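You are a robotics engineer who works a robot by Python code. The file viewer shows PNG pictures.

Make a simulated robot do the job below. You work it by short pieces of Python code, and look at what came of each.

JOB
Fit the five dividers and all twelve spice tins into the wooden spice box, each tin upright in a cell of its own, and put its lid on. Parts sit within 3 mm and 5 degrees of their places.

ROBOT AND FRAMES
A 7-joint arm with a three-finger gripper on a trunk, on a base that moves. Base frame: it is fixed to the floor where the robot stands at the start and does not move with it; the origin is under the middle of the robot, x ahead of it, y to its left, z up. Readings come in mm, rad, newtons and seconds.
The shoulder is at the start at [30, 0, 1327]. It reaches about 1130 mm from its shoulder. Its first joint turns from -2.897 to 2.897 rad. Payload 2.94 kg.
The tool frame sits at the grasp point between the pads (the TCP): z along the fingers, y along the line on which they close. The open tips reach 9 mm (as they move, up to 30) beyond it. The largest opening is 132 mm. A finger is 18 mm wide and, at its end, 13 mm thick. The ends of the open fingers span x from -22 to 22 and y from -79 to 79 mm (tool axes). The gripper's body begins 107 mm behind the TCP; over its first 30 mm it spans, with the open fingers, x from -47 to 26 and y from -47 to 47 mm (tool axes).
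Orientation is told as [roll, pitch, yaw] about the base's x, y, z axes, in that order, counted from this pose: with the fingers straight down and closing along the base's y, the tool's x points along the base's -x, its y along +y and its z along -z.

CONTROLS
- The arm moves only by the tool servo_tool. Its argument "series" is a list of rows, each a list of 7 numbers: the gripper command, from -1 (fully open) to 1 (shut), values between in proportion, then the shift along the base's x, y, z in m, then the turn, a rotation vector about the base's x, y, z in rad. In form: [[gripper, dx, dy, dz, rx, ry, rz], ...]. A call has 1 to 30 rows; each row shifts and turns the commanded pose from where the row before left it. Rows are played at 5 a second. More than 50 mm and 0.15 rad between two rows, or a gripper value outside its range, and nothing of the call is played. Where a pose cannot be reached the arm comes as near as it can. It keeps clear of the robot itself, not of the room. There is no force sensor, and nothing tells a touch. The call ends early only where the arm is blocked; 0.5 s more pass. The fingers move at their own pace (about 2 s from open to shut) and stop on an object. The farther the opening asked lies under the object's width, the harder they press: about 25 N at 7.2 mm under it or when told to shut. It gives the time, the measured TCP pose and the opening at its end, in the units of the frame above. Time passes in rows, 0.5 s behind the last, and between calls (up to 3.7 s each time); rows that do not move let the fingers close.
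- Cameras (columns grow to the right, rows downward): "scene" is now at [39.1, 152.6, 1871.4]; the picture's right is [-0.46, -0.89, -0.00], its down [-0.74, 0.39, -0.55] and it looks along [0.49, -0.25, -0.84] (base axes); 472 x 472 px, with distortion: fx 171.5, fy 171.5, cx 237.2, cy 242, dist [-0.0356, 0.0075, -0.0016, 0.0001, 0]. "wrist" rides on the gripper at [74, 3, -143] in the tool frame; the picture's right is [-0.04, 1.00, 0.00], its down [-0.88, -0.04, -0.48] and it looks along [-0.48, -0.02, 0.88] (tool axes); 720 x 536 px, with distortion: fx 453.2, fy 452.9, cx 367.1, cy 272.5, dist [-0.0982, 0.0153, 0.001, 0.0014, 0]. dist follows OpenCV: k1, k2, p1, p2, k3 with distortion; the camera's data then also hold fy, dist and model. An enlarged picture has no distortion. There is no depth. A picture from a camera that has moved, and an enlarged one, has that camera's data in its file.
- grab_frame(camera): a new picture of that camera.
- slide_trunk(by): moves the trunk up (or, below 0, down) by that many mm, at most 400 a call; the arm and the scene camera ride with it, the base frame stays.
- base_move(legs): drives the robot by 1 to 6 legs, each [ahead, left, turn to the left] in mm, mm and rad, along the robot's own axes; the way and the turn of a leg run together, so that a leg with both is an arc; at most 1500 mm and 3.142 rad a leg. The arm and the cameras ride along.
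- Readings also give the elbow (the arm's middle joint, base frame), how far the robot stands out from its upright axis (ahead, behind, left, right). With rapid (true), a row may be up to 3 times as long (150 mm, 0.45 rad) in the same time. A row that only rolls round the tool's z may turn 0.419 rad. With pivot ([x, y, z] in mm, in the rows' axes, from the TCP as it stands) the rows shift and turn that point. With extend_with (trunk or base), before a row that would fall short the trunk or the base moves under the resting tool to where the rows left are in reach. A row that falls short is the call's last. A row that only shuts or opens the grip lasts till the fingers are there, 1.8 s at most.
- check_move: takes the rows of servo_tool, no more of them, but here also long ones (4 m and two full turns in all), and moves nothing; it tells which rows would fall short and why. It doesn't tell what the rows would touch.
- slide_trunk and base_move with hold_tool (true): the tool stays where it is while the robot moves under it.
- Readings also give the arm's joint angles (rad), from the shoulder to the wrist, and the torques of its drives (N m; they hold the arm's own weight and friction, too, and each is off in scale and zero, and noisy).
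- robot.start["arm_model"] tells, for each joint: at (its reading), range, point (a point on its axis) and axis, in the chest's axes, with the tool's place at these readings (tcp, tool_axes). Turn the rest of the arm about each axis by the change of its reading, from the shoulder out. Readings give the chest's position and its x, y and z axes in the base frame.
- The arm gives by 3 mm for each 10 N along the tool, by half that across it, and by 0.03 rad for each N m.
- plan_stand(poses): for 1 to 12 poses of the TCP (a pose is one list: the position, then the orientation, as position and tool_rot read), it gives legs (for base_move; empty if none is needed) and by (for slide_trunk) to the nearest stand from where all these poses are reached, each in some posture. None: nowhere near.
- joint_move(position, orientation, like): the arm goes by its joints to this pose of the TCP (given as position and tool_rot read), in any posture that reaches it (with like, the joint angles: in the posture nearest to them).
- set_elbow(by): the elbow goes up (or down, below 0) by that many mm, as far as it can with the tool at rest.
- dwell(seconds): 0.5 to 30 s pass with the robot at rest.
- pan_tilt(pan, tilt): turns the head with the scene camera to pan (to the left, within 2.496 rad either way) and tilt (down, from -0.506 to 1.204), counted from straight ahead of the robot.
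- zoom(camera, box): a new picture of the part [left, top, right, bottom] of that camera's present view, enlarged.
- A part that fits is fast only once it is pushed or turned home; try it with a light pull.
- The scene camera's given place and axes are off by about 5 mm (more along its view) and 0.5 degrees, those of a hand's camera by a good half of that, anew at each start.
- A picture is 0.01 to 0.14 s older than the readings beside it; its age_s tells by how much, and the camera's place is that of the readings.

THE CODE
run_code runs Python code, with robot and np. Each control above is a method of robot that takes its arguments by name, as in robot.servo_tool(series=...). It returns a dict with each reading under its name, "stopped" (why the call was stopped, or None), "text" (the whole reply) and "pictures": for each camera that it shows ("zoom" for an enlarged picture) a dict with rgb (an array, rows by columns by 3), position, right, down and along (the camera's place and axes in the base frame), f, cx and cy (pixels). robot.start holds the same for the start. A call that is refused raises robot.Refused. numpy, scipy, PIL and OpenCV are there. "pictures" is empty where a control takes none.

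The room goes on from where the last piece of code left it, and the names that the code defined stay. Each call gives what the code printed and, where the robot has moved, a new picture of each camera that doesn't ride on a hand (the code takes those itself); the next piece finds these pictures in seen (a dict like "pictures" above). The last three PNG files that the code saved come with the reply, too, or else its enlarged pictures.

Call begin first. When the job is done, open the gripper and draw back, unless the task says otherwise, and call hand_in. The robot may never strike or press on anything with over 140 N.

Request:
begin()

```text
The code runs in /workdir/runs/start0.
t: 0.0
position: [312.1, -424.5, 1136.9]
tool_rot: [0.002, 0.001, 0.001]
width: 132.0
joint angles: [0.988, 0.264, 0.326, 1.883, 0.002, 0.668, -0.99]
joint torques: [-0.26, -31.68, -15.97, -7.38, -0.25, 0.24, -0.27]
elbow: [146.9, -179.8, 1705.0]
trunk travel left (down, up): [-390.0, 150.0]
robot x, y, heading: [-2.1, -1.3, -0.003]
stands out: [375.0, 270.0, 270.0, 514.0]
chest position: [3.6, -3.2, 1325.1]
chest axes: [[1.0, 0.0, -0.0026], [0.0, 1.0, 0.0023], [0.0026, -0.0023, 1.0]]
head pan, tilt: [-0.476, 0.99]
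at 0 s; pictures: scene
```

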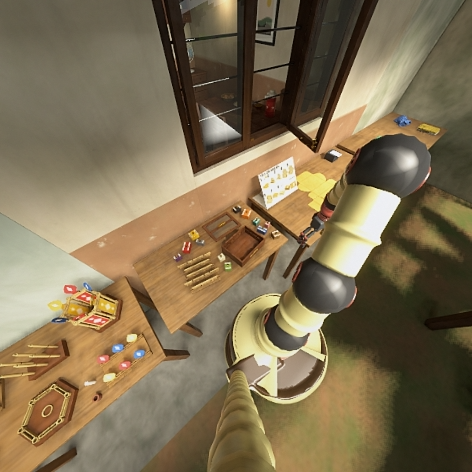

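```python
print(robot.start.keys())
print(robot.start['arm_model'])
r=robot.zoom(camera="scene", box=[160,190,290,320])
print(r['text'])
r2=robot.grab_frame(camera="wrist")
from PIL import Image
Image.fromarray(r['pictures']['zoom']['rgb']).save('z.png')
Image.fromarray(r2['pictures']['wrist']['rgb']).save('w.png')
print({k:v for k,v in r2['pictures']['wrist'].items() if k!='rgb'})
print({k:v for k,v in r['pictures']['zoom'].items() if k!='rgb'})
```

```text
dict_keys(['stopped', 'text', 't', 'position', 'tool_rot', 'width', 'joint angles', 'joint torques', 'elbow', 'trunk travel left (down, up)', 'robot x, y, heading', 'stands out', 'chest position', 'chest axes', 'head pan, tilt', 'pictures', 'arm_model'])
{'at': [0.98873, 0.26285, 0.32568, 1.88304, 0.00087, 0.66811, -0.98943], 'range': [[-2.86234, 2.86234], [-1.46608, 2.05949], [-0.45379, 1.65806], [0.03491, 2.56563], [-2.86234, 2.86234], [-2.00713, 2.00713], [-3.00197, 3.00197]], 'point': [[27.0, 2.6, -176.9], [26.5, 3.0, 1.1], [57.9, -45.0, 217.3], [144.7, -177.2, 380.7], [207.9, -273.1, 303.4], [304.3, -419.2, 84.0], [304.6, -419.5, 14.0]], 'axis': [[0.0026, -0.0023, -1.0], [0.8353, 0.5498, 0.001], [0.8353, 0.5498, 0.001], [0.8353, 0.5498, 0.001], [0.3436, -0.5206, -0.7816], [0.8357, 0.5492, 0.0015], [0.0042, -0.0037, -1.0]], 'slides': [False, False, False, False, False, False, False], 'tcp': [305.5, -420.2, -184.0], 'tool_axes': [[-1.0, -0.0001, -0.0042], [-0.0001, 1.0, -0.0037], [0.0042, -0.0037, -1.0]]}
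3.58 times; it has an f, cx and cy of its own
{'position': array([ 237.6, -424.1, 1279.8]), 'right': array([0.0432, 0.9991, 0.0016]), 'down': array([ 0.8789, -0.0387,  0.4754]), 'along': array([ 0.475 , -0.0191, -0.8797]), 'f': 453.2, 'cx': 367.1, 'cy': 272.5, 'fy': 452.9, 'dist': array([-0.0982,  0.0153,  0.001 ,  0.0014,  0.    ]), 'model': 'radial', 'age_s': 0.021}
{'position': array([  39.1,  152.6, 1871.4]), 'right': array([-4.590e-01, -8.884e-01, -8.000e-04]), 'down': array([-0.7443,  0.385 , -0.5457]), 'along': array([ 0.4851, -0.2499, -0.838 ]), 'f': 614.0, 'cx': 280.7, 'cy': 187.7, 'age_s': 0.037}
at 0 s; pictures: z.png, w.png
```

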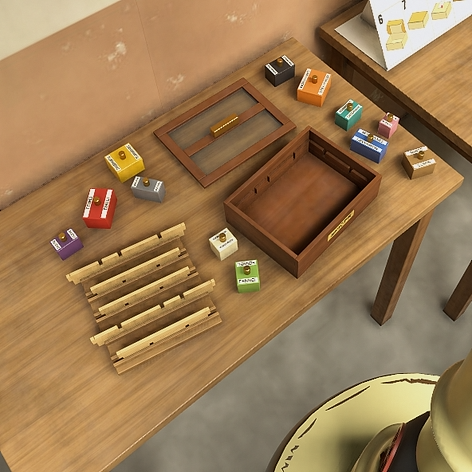

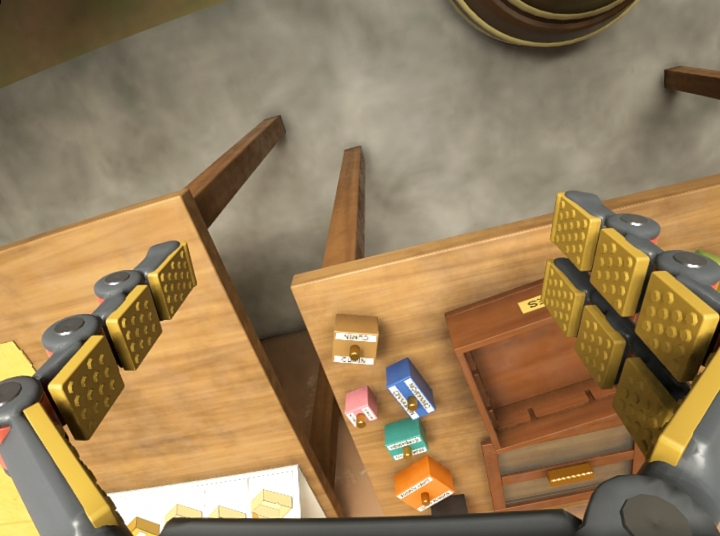

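```python
def sv(p,name): Image.fromarray(p['rgb']).save(name)
def zm(cam,box,name):
    r=robot.zoom(camera=cam, box=box); p=r['pictures']['zoom']; sv(p,name); return p
a=zm('scene',[170,240,235,305],'z1.png')
b=zm('scene',[215,200,290,275],'z2.png')
c=zm('scene',[240,140,345,245],'z3.png')
```

```text
at 0 s; pictures: z1.png, z2.png, z3.png
```

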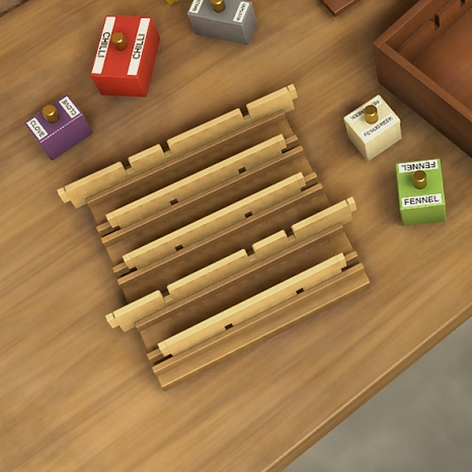

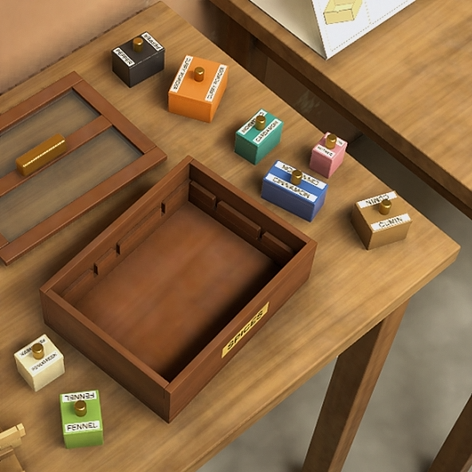

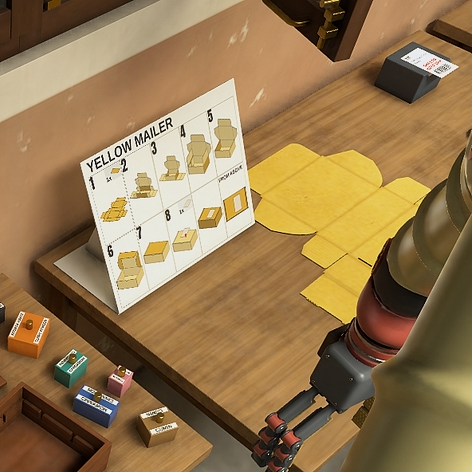

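```python
import cv2, time
from scipy.spatial.transform import Rotation as Rot
np.set_printoptions(precision=3,suppress=True,linewidth=150)
def K(p): return np.array([[p['f'],0,p['cx']],[0,p.get('fy',p['f']),p['cy']],[0,0,1.]])
def D(p): return np.array(p['dist'],float) if p.get('dist') is not None else np.zeros(5)
def Rc(p):
    M=np.array([p['right'],p['down'],p['along']],float).T
    U,S,Vt=np.linalg.svd(M); return U@Vt
def ray(p,uv):
    uv=np.array(uv,float).reshape(-1,1,2)
    n=cv2.undistortPointsIter(uv,K(p),D(p),None,None,(cv2.TERM_CRITERIA_COUNT|cv2.TERM_CRITERIA_EPS,50,1e-9)).reshape(-1,2)
    d=np.c_[n,np.ones(len(n))]@Rc(p).T
    return d/np.linalg.norm(d,axis=1)[:,None]
def onz(p,uv,z):
    d=ray(p,uv); o=np.array(p['position'],float)
    P=o+d*((z-o[2])/d[:,2])[:,None]
    return P[0] if np.ndim(uv)==1 else P
def proj(p,P):
    Q=(np.array(P,float).reshape(-1,3)-p['position'])@Rc(p)
    uv,_=cv2.projectPoints(Q,np.zeros(3),np.zeros(3),K(p),D(p))
    uv=uv.reshape(-1,2)
    return uv[0] if np.ndim(P)==1 else uv
def tri(obs):
    A=np.zeros((3,3));b=np.zeros(3)
    for p,uv in obs:
        d=ray(p,uv)[0];M=np.eye(3)-np.outer(d,d);A+=M;b+=M@p['position']
    X=np.linalg.solve(A,b)
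    return X,[float(np.linalg.norm(np.cross(X-p['position'],ray(p,uv)[0]))) for p,uv in obs]
w0=r2['pictures']['wrist']; z0=r['pictures']['zoom']
print(tri([(w0,(292,279)),(b,(460,249))]))
print(tri([(w0,(354,353)),(b,(385,204))]))
print(tri([(w0,(454,349)),(b,(317,241))]))
```

```text
(array([ 509.479, -529.315,  783.631]), [1.0303767047857924, 1.0303767047855459])
(array([ 578.44 , -452.785,  844.824]), [3.427310678505458, 3.4273106785054392])
(array([ 556.05 , -338.456,  872.784]), [3.2131203784466553, 3.213120378446548])
at 0 s; pictures: none, as the robot has not moved
```

```python
for n,uv,z in [('tab corner',(463,179),783),('tab corner2',(293,37),783),('tab edge',(100,472),783),('tab edge L',(0,455),783),('box',(310,128),865),('box',(381,176),865),('box',(298,258),865),('box',(224,203),865),('lid',(243,78),790),('lid',(296,127),790),('lid',(205,186),790),('lid',(154,132),790),('rack',(118,374),785),('rack',(221,320),785),('div',(67,275),830),('div',(185,223),830),('clove',(65,238),830),('pepper',(280,62),830)]:
    print(n,onz(z0,uv,z))
```

```text
tab corner [ 510.082 -527.749  783.   ]
tab corner2 [1057.206 -407.301  783.   ]
tab edge [314.151 342.094 783.   ]
tab edge L [414.584 480.462 783.   ]
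box [ 725.759 -270.139  865.   ]
box [ 555.011 -336.62   865.   ]
box [ 471.572 -105.394  865.   ]
box [640.627 -34.443 865.   ]
lid [ 982.968 -233.16   790.   ]
lid [ 793.891 -275.094  790.   ]
lid [742.159 -30.256 790.   ]
lid [927.115  13.376 790.   ]
rack [451.531 263.421 785.   ]
rack [459.069  61.015 785.   ]
div [652.401 282.379 830.   ]
div [654.737  45.632 830.   ]
clove [729.955 263.249 830.   ]
pepper [ 953.942 -317.294  830.   ]
at 0 s; pictures: none, as the robot has not moved
```

```python
R0=np.diag([-1.,1,-1])
def rpy2R(r): return Rot.from_euler('xyz',r).as_matrix()@R0
def R2rpy(R): return Rot.from_matrix(R@R0).as_euler('xyz')
S={'last':robot.start,'g':-1.0}
def upd(r):
    if 'position' in r: S['last']=r
    return r
def cur(): r=S['last']; return np.array(r['position'],float), rpy2R(r['tool_rot'])
def rows_to(p0,Ra,p1,Rb,g,step=40,rstep=0.12):
    dp=np.array(p1,float)-p0; rv=Rot.from_matrix(Rb@Ra.T).as_rotvec()
    n=int(max(1,np.ceil(np.linalg.norm(dp)/step),np.ceil(np.linalg.norm(rv)/rstep)))
    return [[g,*(dp/n/1000),*(rv/n)] for _ in range(n)]
def play(rows,**kw):
    r=None
    for i in range(0,len(rows),30):
        r=upd(robot.servo_tool(series=[[float(x) for x in q] for q in rows[i:i+30]],**kw))
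        if r['stopped']: print('STOPPED',r['stopped']); break
    return r
def st(r=None):
    r=r or S['last']
    print('t',r['t'],'pos',np.array(r['position']),'rot',np.array(r['tool_rot']),'w',r['width'],'q',np.array(r['joint angles']),'elb',r['elbow'],'stop',r['stopped'])
def move(p,R=None,g=None,step=40,rstep=0.12,**kw):
    p0,Ra=cur()
    if R is None: R=Ra
    if g is None: g=S['g']
    S['g']=g
    return play(rows_to(p0,Ra,p,R,g,step,rstep),**kw)
def wrist(name=None):
    r=robot.grab_frame(camera='wrist'); p=r['pictures']['wrist']
    if name: sv(p,name)
    return p
def Ryaw(yaw,pitch=0,roll=0): return rpy2R([roll,pitch,yaw])
print(robot.check_move(series=[[-1,0.2,0.25,0,0,0,0.22]])['text'])
r=move([520,-200,1137],Ryaw(0.22)); print(r['text']); print(r.keys(), r['pictures'].keys())
w1=wrist('w.png')
```

```text
every row is in reach
t: 2.9
position: [517.1, -200.0, 1139.7]
tool_rot: [0.003, 0.001, 0.217]
width: 132.0
joint angles: [0.393, 0.283, 0.33, 1.831, 0.002, 0.696, -0.613]
joint torques: [-0.14, -33.26, -15.47, -7.0, -0.11, 0.21, -0.16]
elbow: [237.1, -84.8, 1702.5]
joints allow a turn about the tool's z of: [3.491, -2.269]
trunk travel left (down, up): [-390.0, 150.0]
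robot x, y, heading: [-2.1, -1.3, -0.003]
stands out: [582.0, 270.0, 272.0, 288.0]
chest position: [6.1, -1.1, 1326.3]
chest axes: [[1.0, 0.0001, -0.0042], [-0.0001, 1.0, 0.0005], [0.0042, -0.0005, 1.0]]
head pan, tilt: [-0.476, 0.99]
dict_keys(['stopped', 'text', 't', 'position', 'tool_rot', 'width', 'joint angles', 'joint torques', 'elbow', "joints allow a turn about the tool's z of", 'trunk travel left (down, up)', 'robot x, y, heading', 'stands out', 'chest position', 'chest axes', 'head pan, tilt', 'pictures']) dict_keys([])
at 3 s; pictures: scene, w.png
```

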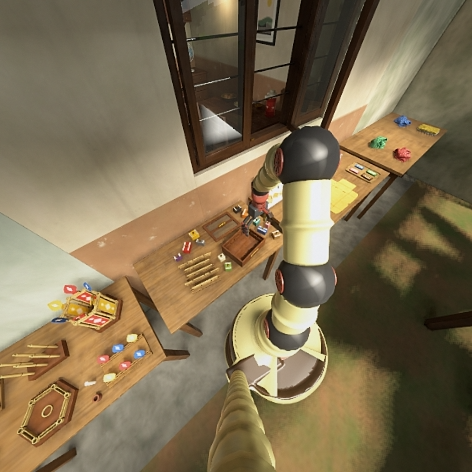

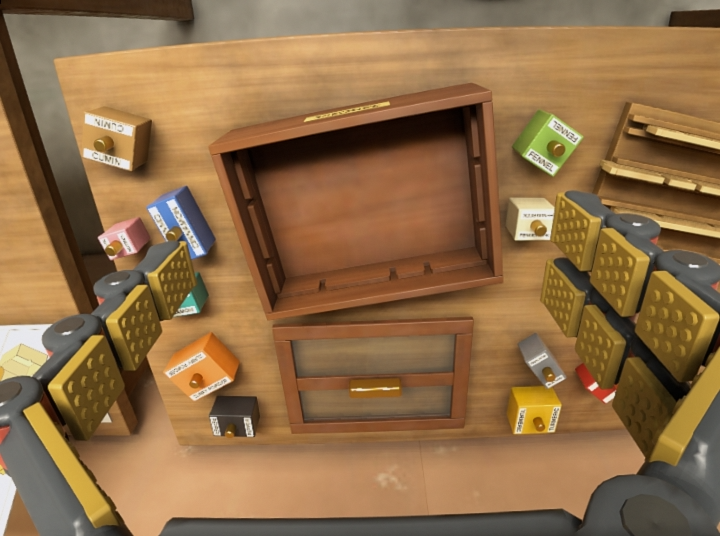

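```python
a1=zm('wrist',[195,70,515,330],'z1.png')
a2=zm('wrist',[255,290,495,450],'z2.png')
print(a1['rgb'].shape,a2['rgb'].shape,{k:v for k,v in a1.items() if k!='rgb'})
```

```text
(540, 720, 3) (540, 720, 3) {'position': array([ 444.3, -212.7, 1282.1]), 'right': array([-0.174,  0.985, -0.001]), 'down': array([0.868, 0.154, 0.473]), 'along': array([ 0.466,  0.082, -0.881]), 'f': 910.0, 'cx': 386.6, 'cy': 422.6, 'age_s': 0.046}
at 3 s; pictures: z1.png, z2.png
```

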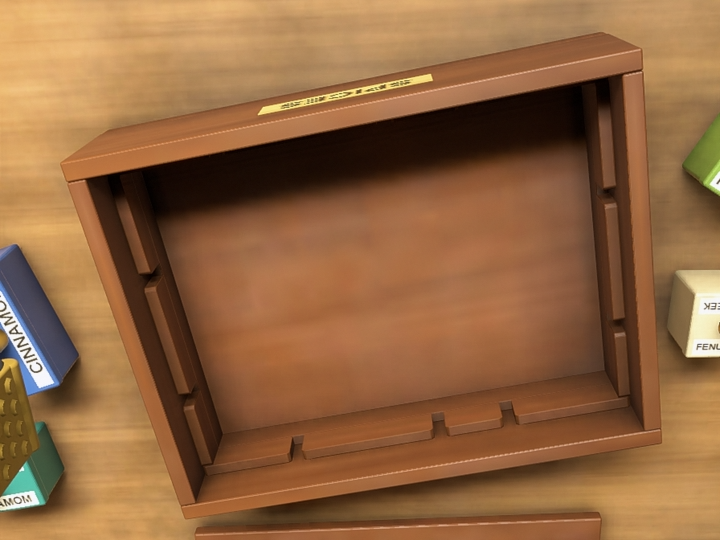

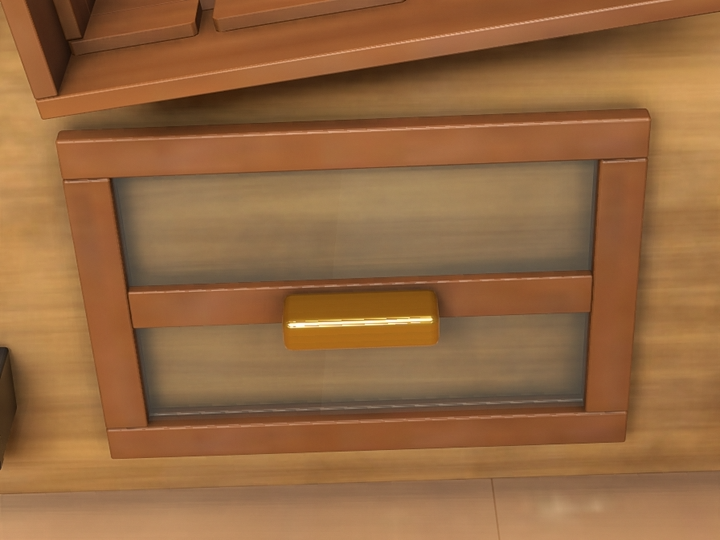

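```python
for i in range(3):
    r=upd(robot.dwell(seconds=0.5)); st(); print(r['chest position'])
for i in range(3):
    r=play([[-1,0,0,0,0,0,0]]); st(); print(r['chest position'])
for i in range(3):
    r=play([[-1,0.005,0,0,0,0,0]]); st(); print(r['chest position'])
for i in range(3):
    r=play([[-1,-0.005,0,0,0,0,0]]); st(); print(r['chest position'])
```

```text
t 3.4 pos [ 517.5 -200.2 1139.5] rot [0.003 0.003 0.217] w 132.0 q [ 0.393  0.283  0.33   1.831  0.002  0.696 -0.613] elb [238.9, -86.1, 1700.3] stop None
[6.3, -1.3, 1326.3]
t 3.9 pos [ 517.4 -200.2 1139.6] rot [0.003 0.001 0.217] w 132.0 q [ 0.393  0.283  0.33   1.831  0.002  0.696 -0.613] elb [238.9, -86.1, 1700.3] stop None
[6.2, -1.3, 1326.3]
t 4.4 pos [ 517.4 -200.2 1139.6] rot [0.003 0.001 0.217] w 132.0 q [ 0.393  0.283  0.33   1.831  0.002  0.696 -0.613] elb [238.9, -86.1, 1700.3] stop None
[6.2, -1.3, 1326.3]
t 4.6 pos [ 517.4 -200.2 1139.6] rot [0.003 0.001 0.217] w 132.0 q [ 0.393  0.283  0.33   1.831  0.002  0.696 -0.613] elb [238.9, -86.1, 1700.3] stop None
[6.2, -1.3, 1326.3]
t 4.9 pos [ 517.4 -200.2 1139.6] rot [0.003 0.001 0.217] w 132.0 q [ 0.393  0.283  0.33   1.831  0.002  0.696 -0.613] elb [238.9, -86.1, 1700.3] stop None
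[6.2, -1.3, 1326.3]
t 5.2 pos [ 517.4 -200.2 1139.6] rot [0.003 0.001 0.217] w 132.0 q [ 0.393  0.283  0.33   1.831  0.002  0.696 -0.613] elb [238.9, -86.1, 1700.3] stop None
[6.2, -1.3, 1326.3]
t 6.0 pos [ 523.4 -200.5 1138.8] rot [0.003 0.003 0.217] w 132.0 q [ 0.389  0.295  0.328  1.817  0.002  0.702 -0.609] elb [242.9, -86.4, 1703.7] stop None
[6.5, -1.3, 1326.3]
t 7.3 pos [ 527.4 -200.3 1138.9] rot [0.003 0.001 0.217] w 132.0 q [ 0.386  0.3    0.326  1.808  0.002  0.707 -0.606] elb [241.9, -88.2, 1698.4] stop None
[6.4, -1.3, 1326.3]
t 7.9 pos [ 533.7 -199.7 1138.7] rot [0.003 0.003 0.217] w 132.0 q [ 0.38   0.312  0.323  1.794  0.     0.712 -0.599] elb [248.3, -88.5, 1693.2] stop None
[6.4, -1.7, 1325.8]
t 8.6 pos [ 527.3 -199.1 1138.7] rot [0.003 0.001 0.217] w 132.0 q [ 0.384  0.3    0.326  1.806  0.002  0.705 -0.602] elb [243.2, -86.2, 1695.3] stop None
[5.3, 0.3, 1325.7]
t 9.3 pos [ 523.  -198.4 1138.9] rot [0.003 0.001 0.217] w 132.0 q [ 0.386  0.291  0.33   1.819  0.002  0.702 -0.606] elb [242.0, -87.0, 1699.5] stop None
[5.2, 0.3, 1325.7]
t 9.9 pos [ 518.6 -199.1 1138.5] rot [0.003 0.001 0.217] w 132.0 q [ 0.389  0.283  0.333  1.831  0.002  0.693 -0.609] elb [239.4, -88.6, 1700.9] stop None
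[5.0, 0.3, 1325.7]
at 10 s; pictures: scene
```

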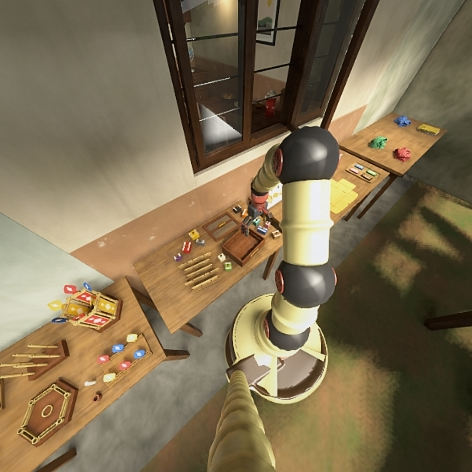

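```python
def hi(box=(0,0,720,536),n=3,cam='wrist'):
    # undistorted mosaic of n x n zooms
    l,t,rr,bb=box; W=(rr-l)/n; H=(bb-t)/n; tiles=[]
    for i in range(n):
        for j in range(n):
            m=0.06
            bx=[max(0,l+W*(j-m)),max(0,t+H*(i-m)),min(720,l+W*(j+1+m)),min(536,t+H*(i+1+m))]
            tiles.append(robot.zoom(camera=cam,box=[float(x) for x in bx])['pictures']['zoom'])
    f=float(np.median([q['f'] for q in tiles]))
    ext=np.array([[-q['cx']/q['f'],-q['cy']/q['f'],(q['rgb'].shape[1]-1-q['cx'])/q['f'],(q['rgb'].shape[0]-1-q['cy'])/q['f']] for q in tiles])
    x0,y0=ext[:,0].min(),ext[:,1].min(); x1,y1=ext[:,2].max(),ext[:,3].max()
    cx,cy=-x0*f,-y0*f; Wd,Hd=int((x1-x0)*f)+1,int((y1-y0)*f)+1
    acc=np.zeros((Hd,Wd,3),np.float32); ws=np.zeros((Hd,Wd),np.float32)
    for q in tiles:
        s=f/q['f']; M=np.array([[s,0,cx-s*q['cx']],[0,s,cy-s*q['cy']]])
        h,w=q['rgb'].shape[:2]
        wt=np.outer(np.minimum(np.arange(h)+1,h-np.arange(h)).clip(0,30),np.minimum(np.arange(w)+1,w-np.arange(w)).clip(0,30)).astype(np.float32)
        W_=cv2.warpAffine(wt,M,(Wd,Hd),flags=cv2.INTER_LINEAR)
        acc+=cv2.warpAffine(q['rgb'],M,(Wd,Hd),flags=cv2.INTER_CUBIC,borderMode=cv2.BORDER_REPLICATE).astype(np.float32)*W_[...,None]; ws+=W_
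    img=(acc/np.maximum(ws,1e-6)[...,None]).clip(0,255).astype(np.uint8)
    q=tiles[len(tiles)//2]
    return dict(rgb=img,f=f,cx=cx,cy=cy,position=np.array(q['position']),right=q['right'],down=q['down'],along=q['along'],tcp=cur())
t0=time.time(); h=hi(); print(time.time()-t0,h['rgb'].shape,h['f'],h['cx'],h['cy']); sv(h,'h.png')
r=upd(robot.dwell(seconds=0.5)); st()
```

```text
11.707313299179077 (1504, 2005, 3) 1137.1 1029.4736760832045 766.9150240712144
t 10.4 pos [ 518.1 -198.4 1138.3] rot [0.003 0.001 0.217] w 132.0 q [ 0.389  0.283  0.333  1.829  0.002  0.695 -0.609] elb [242.0, -86.3, 1702.5] stop None
at 10 s; pictures: scene
```

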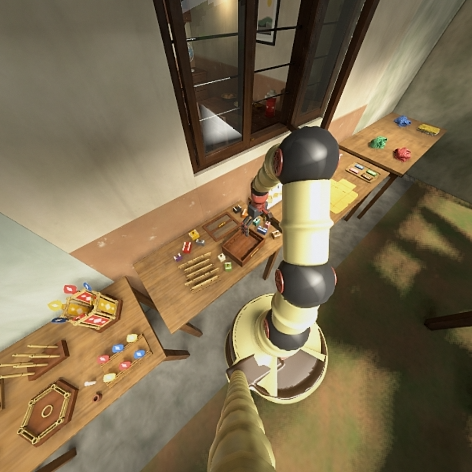

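View /workdir/runs/start0/h.png

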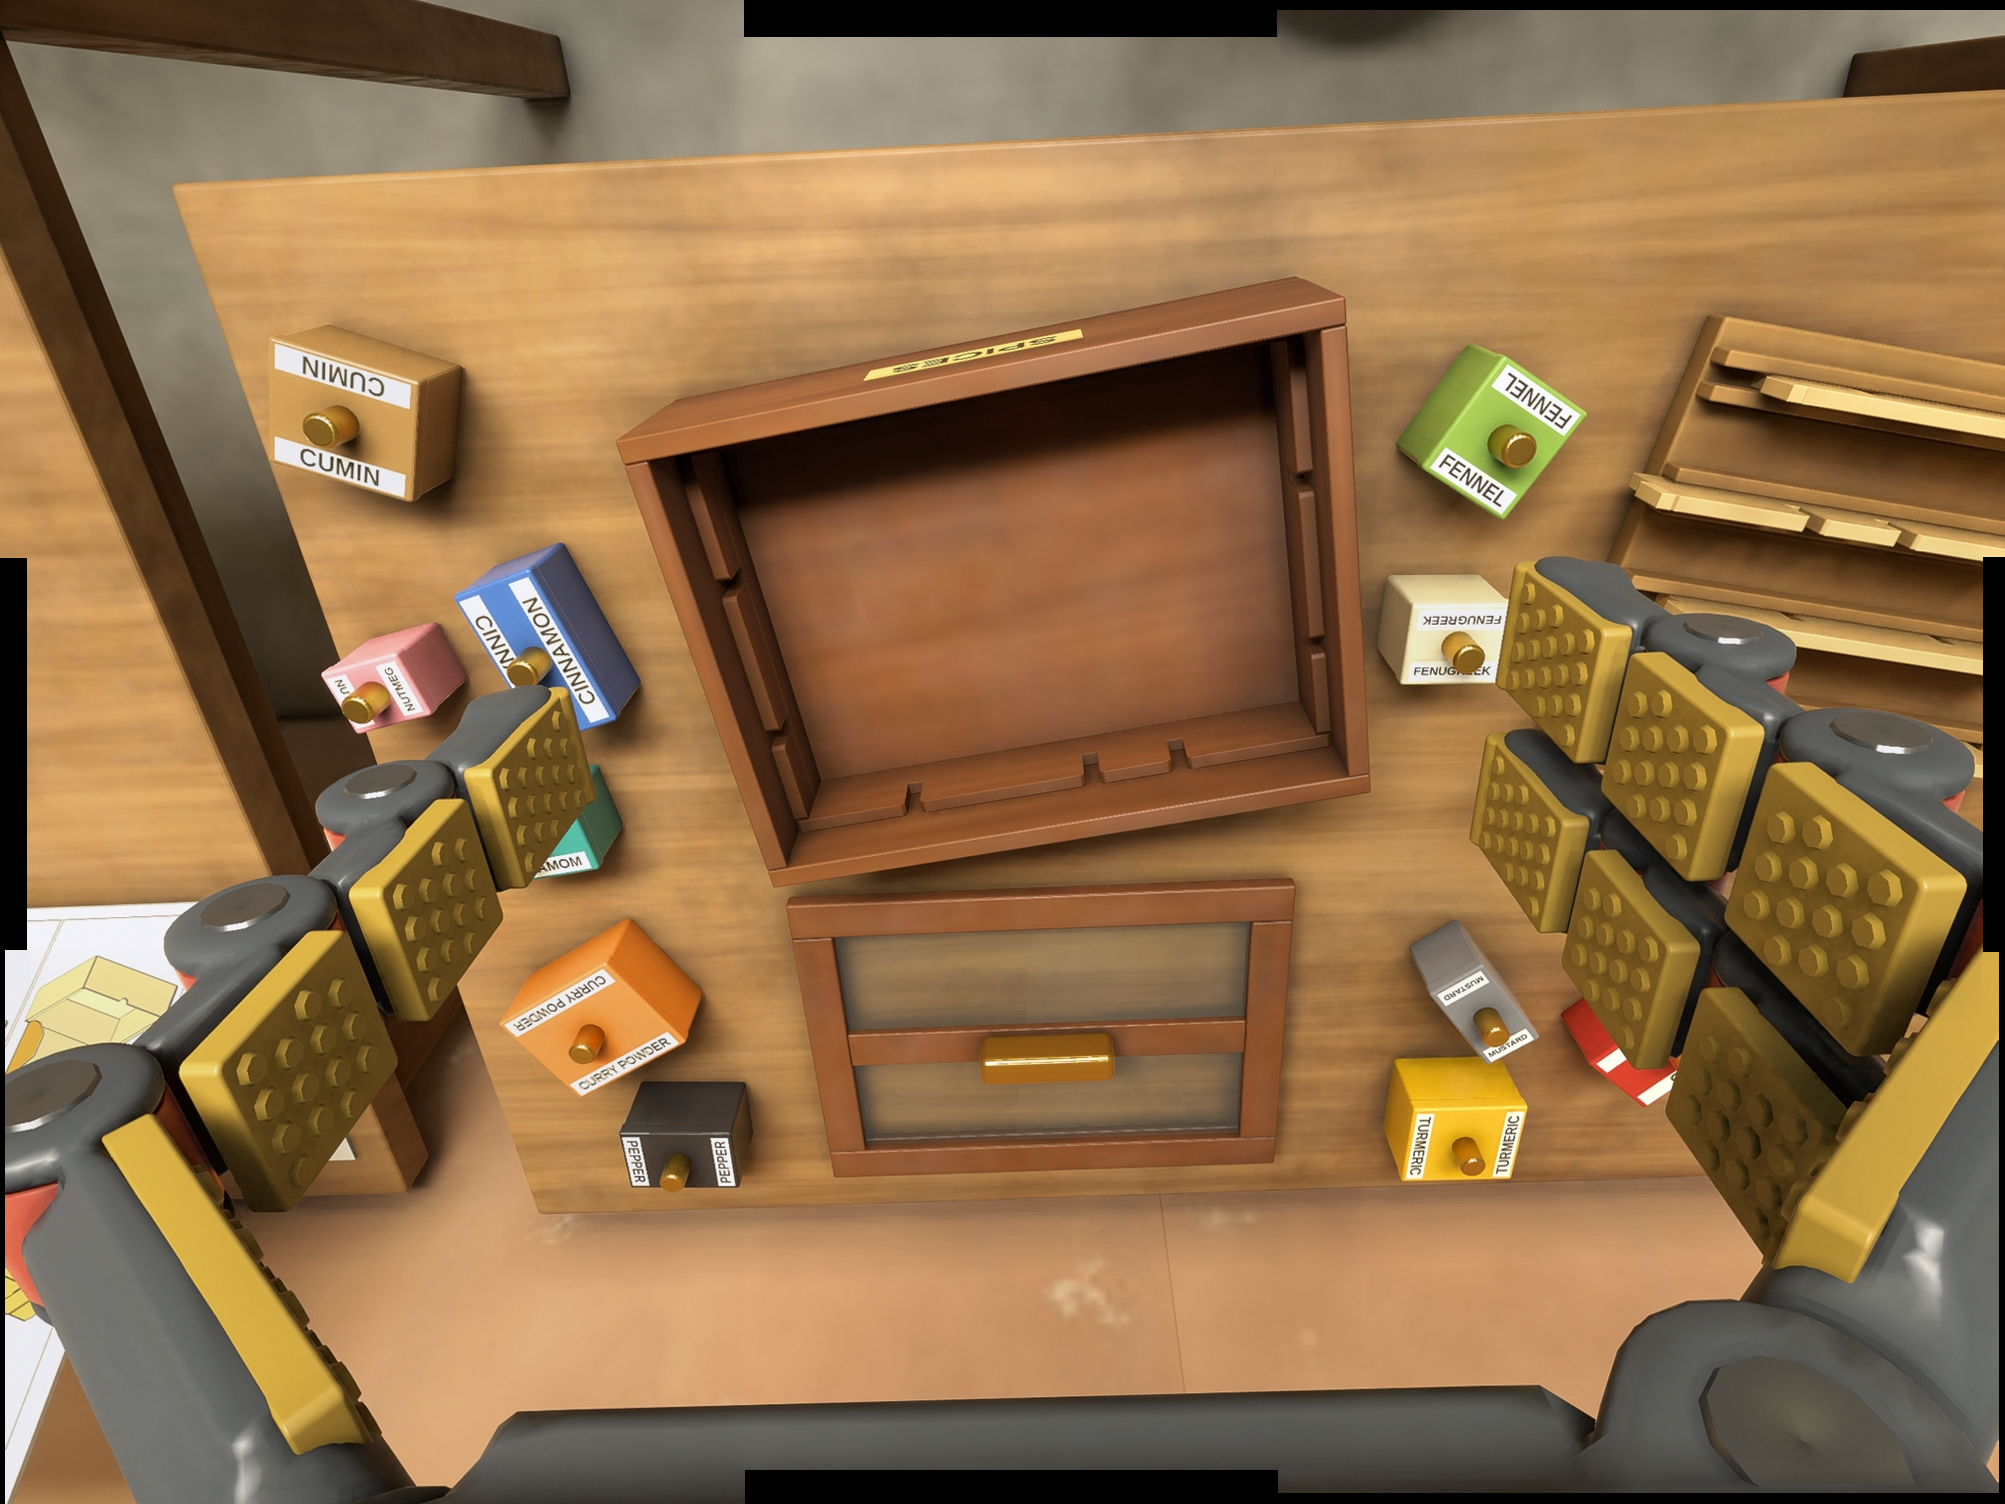

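```python
V={'A':h}
def snap(name,**kw):
    upd(robot.dwell(seconds=0.5)); V[name]=hi(**kw); Image.fromarray(V[name]['rgb']).save(name+'.jpg',quality=93); st(); return V[name]
move([520,130,1050],Ryaw(0.1)); snap('B')
move([690,130,1050],Ryaw(0.1,pitch=0.25)); snap('C')
move([620,-190,1020],Ryaw(0.39,pitch=0.2)); snap('D')
```

```text
t 13.9 pos [ 521.1  131.7 1049.7] rot [-0.007  0.003  0.099] w 132.0 q [-0.264  0.351  0.447  1.838 -0.009  0.504  0.171] elb [287.4, 68.1, 1663.6] stop None
t 16.7 pos [ 689.1  125.7 1050.8] rot [0.    0.245 0.103] w 132.0 q [-0.18   0.846  0.216  1.201  0.023  1.117  0.066] elb [406.8, 68.6, 1548.3] stop None
t 20.1 pos [ 620.5 -187.4 1019.9] rot [0.005 0.197 0.388] w 132.0 q [ 0.26   0.695  0.342  1.405 -0.15   0.862 -0.541] elb [374.0, -93.4, 1577.0] stop None
at 20 s; pictures: scene, 067_zoom.png, 068_zoom.png, 069_zoom.png
```

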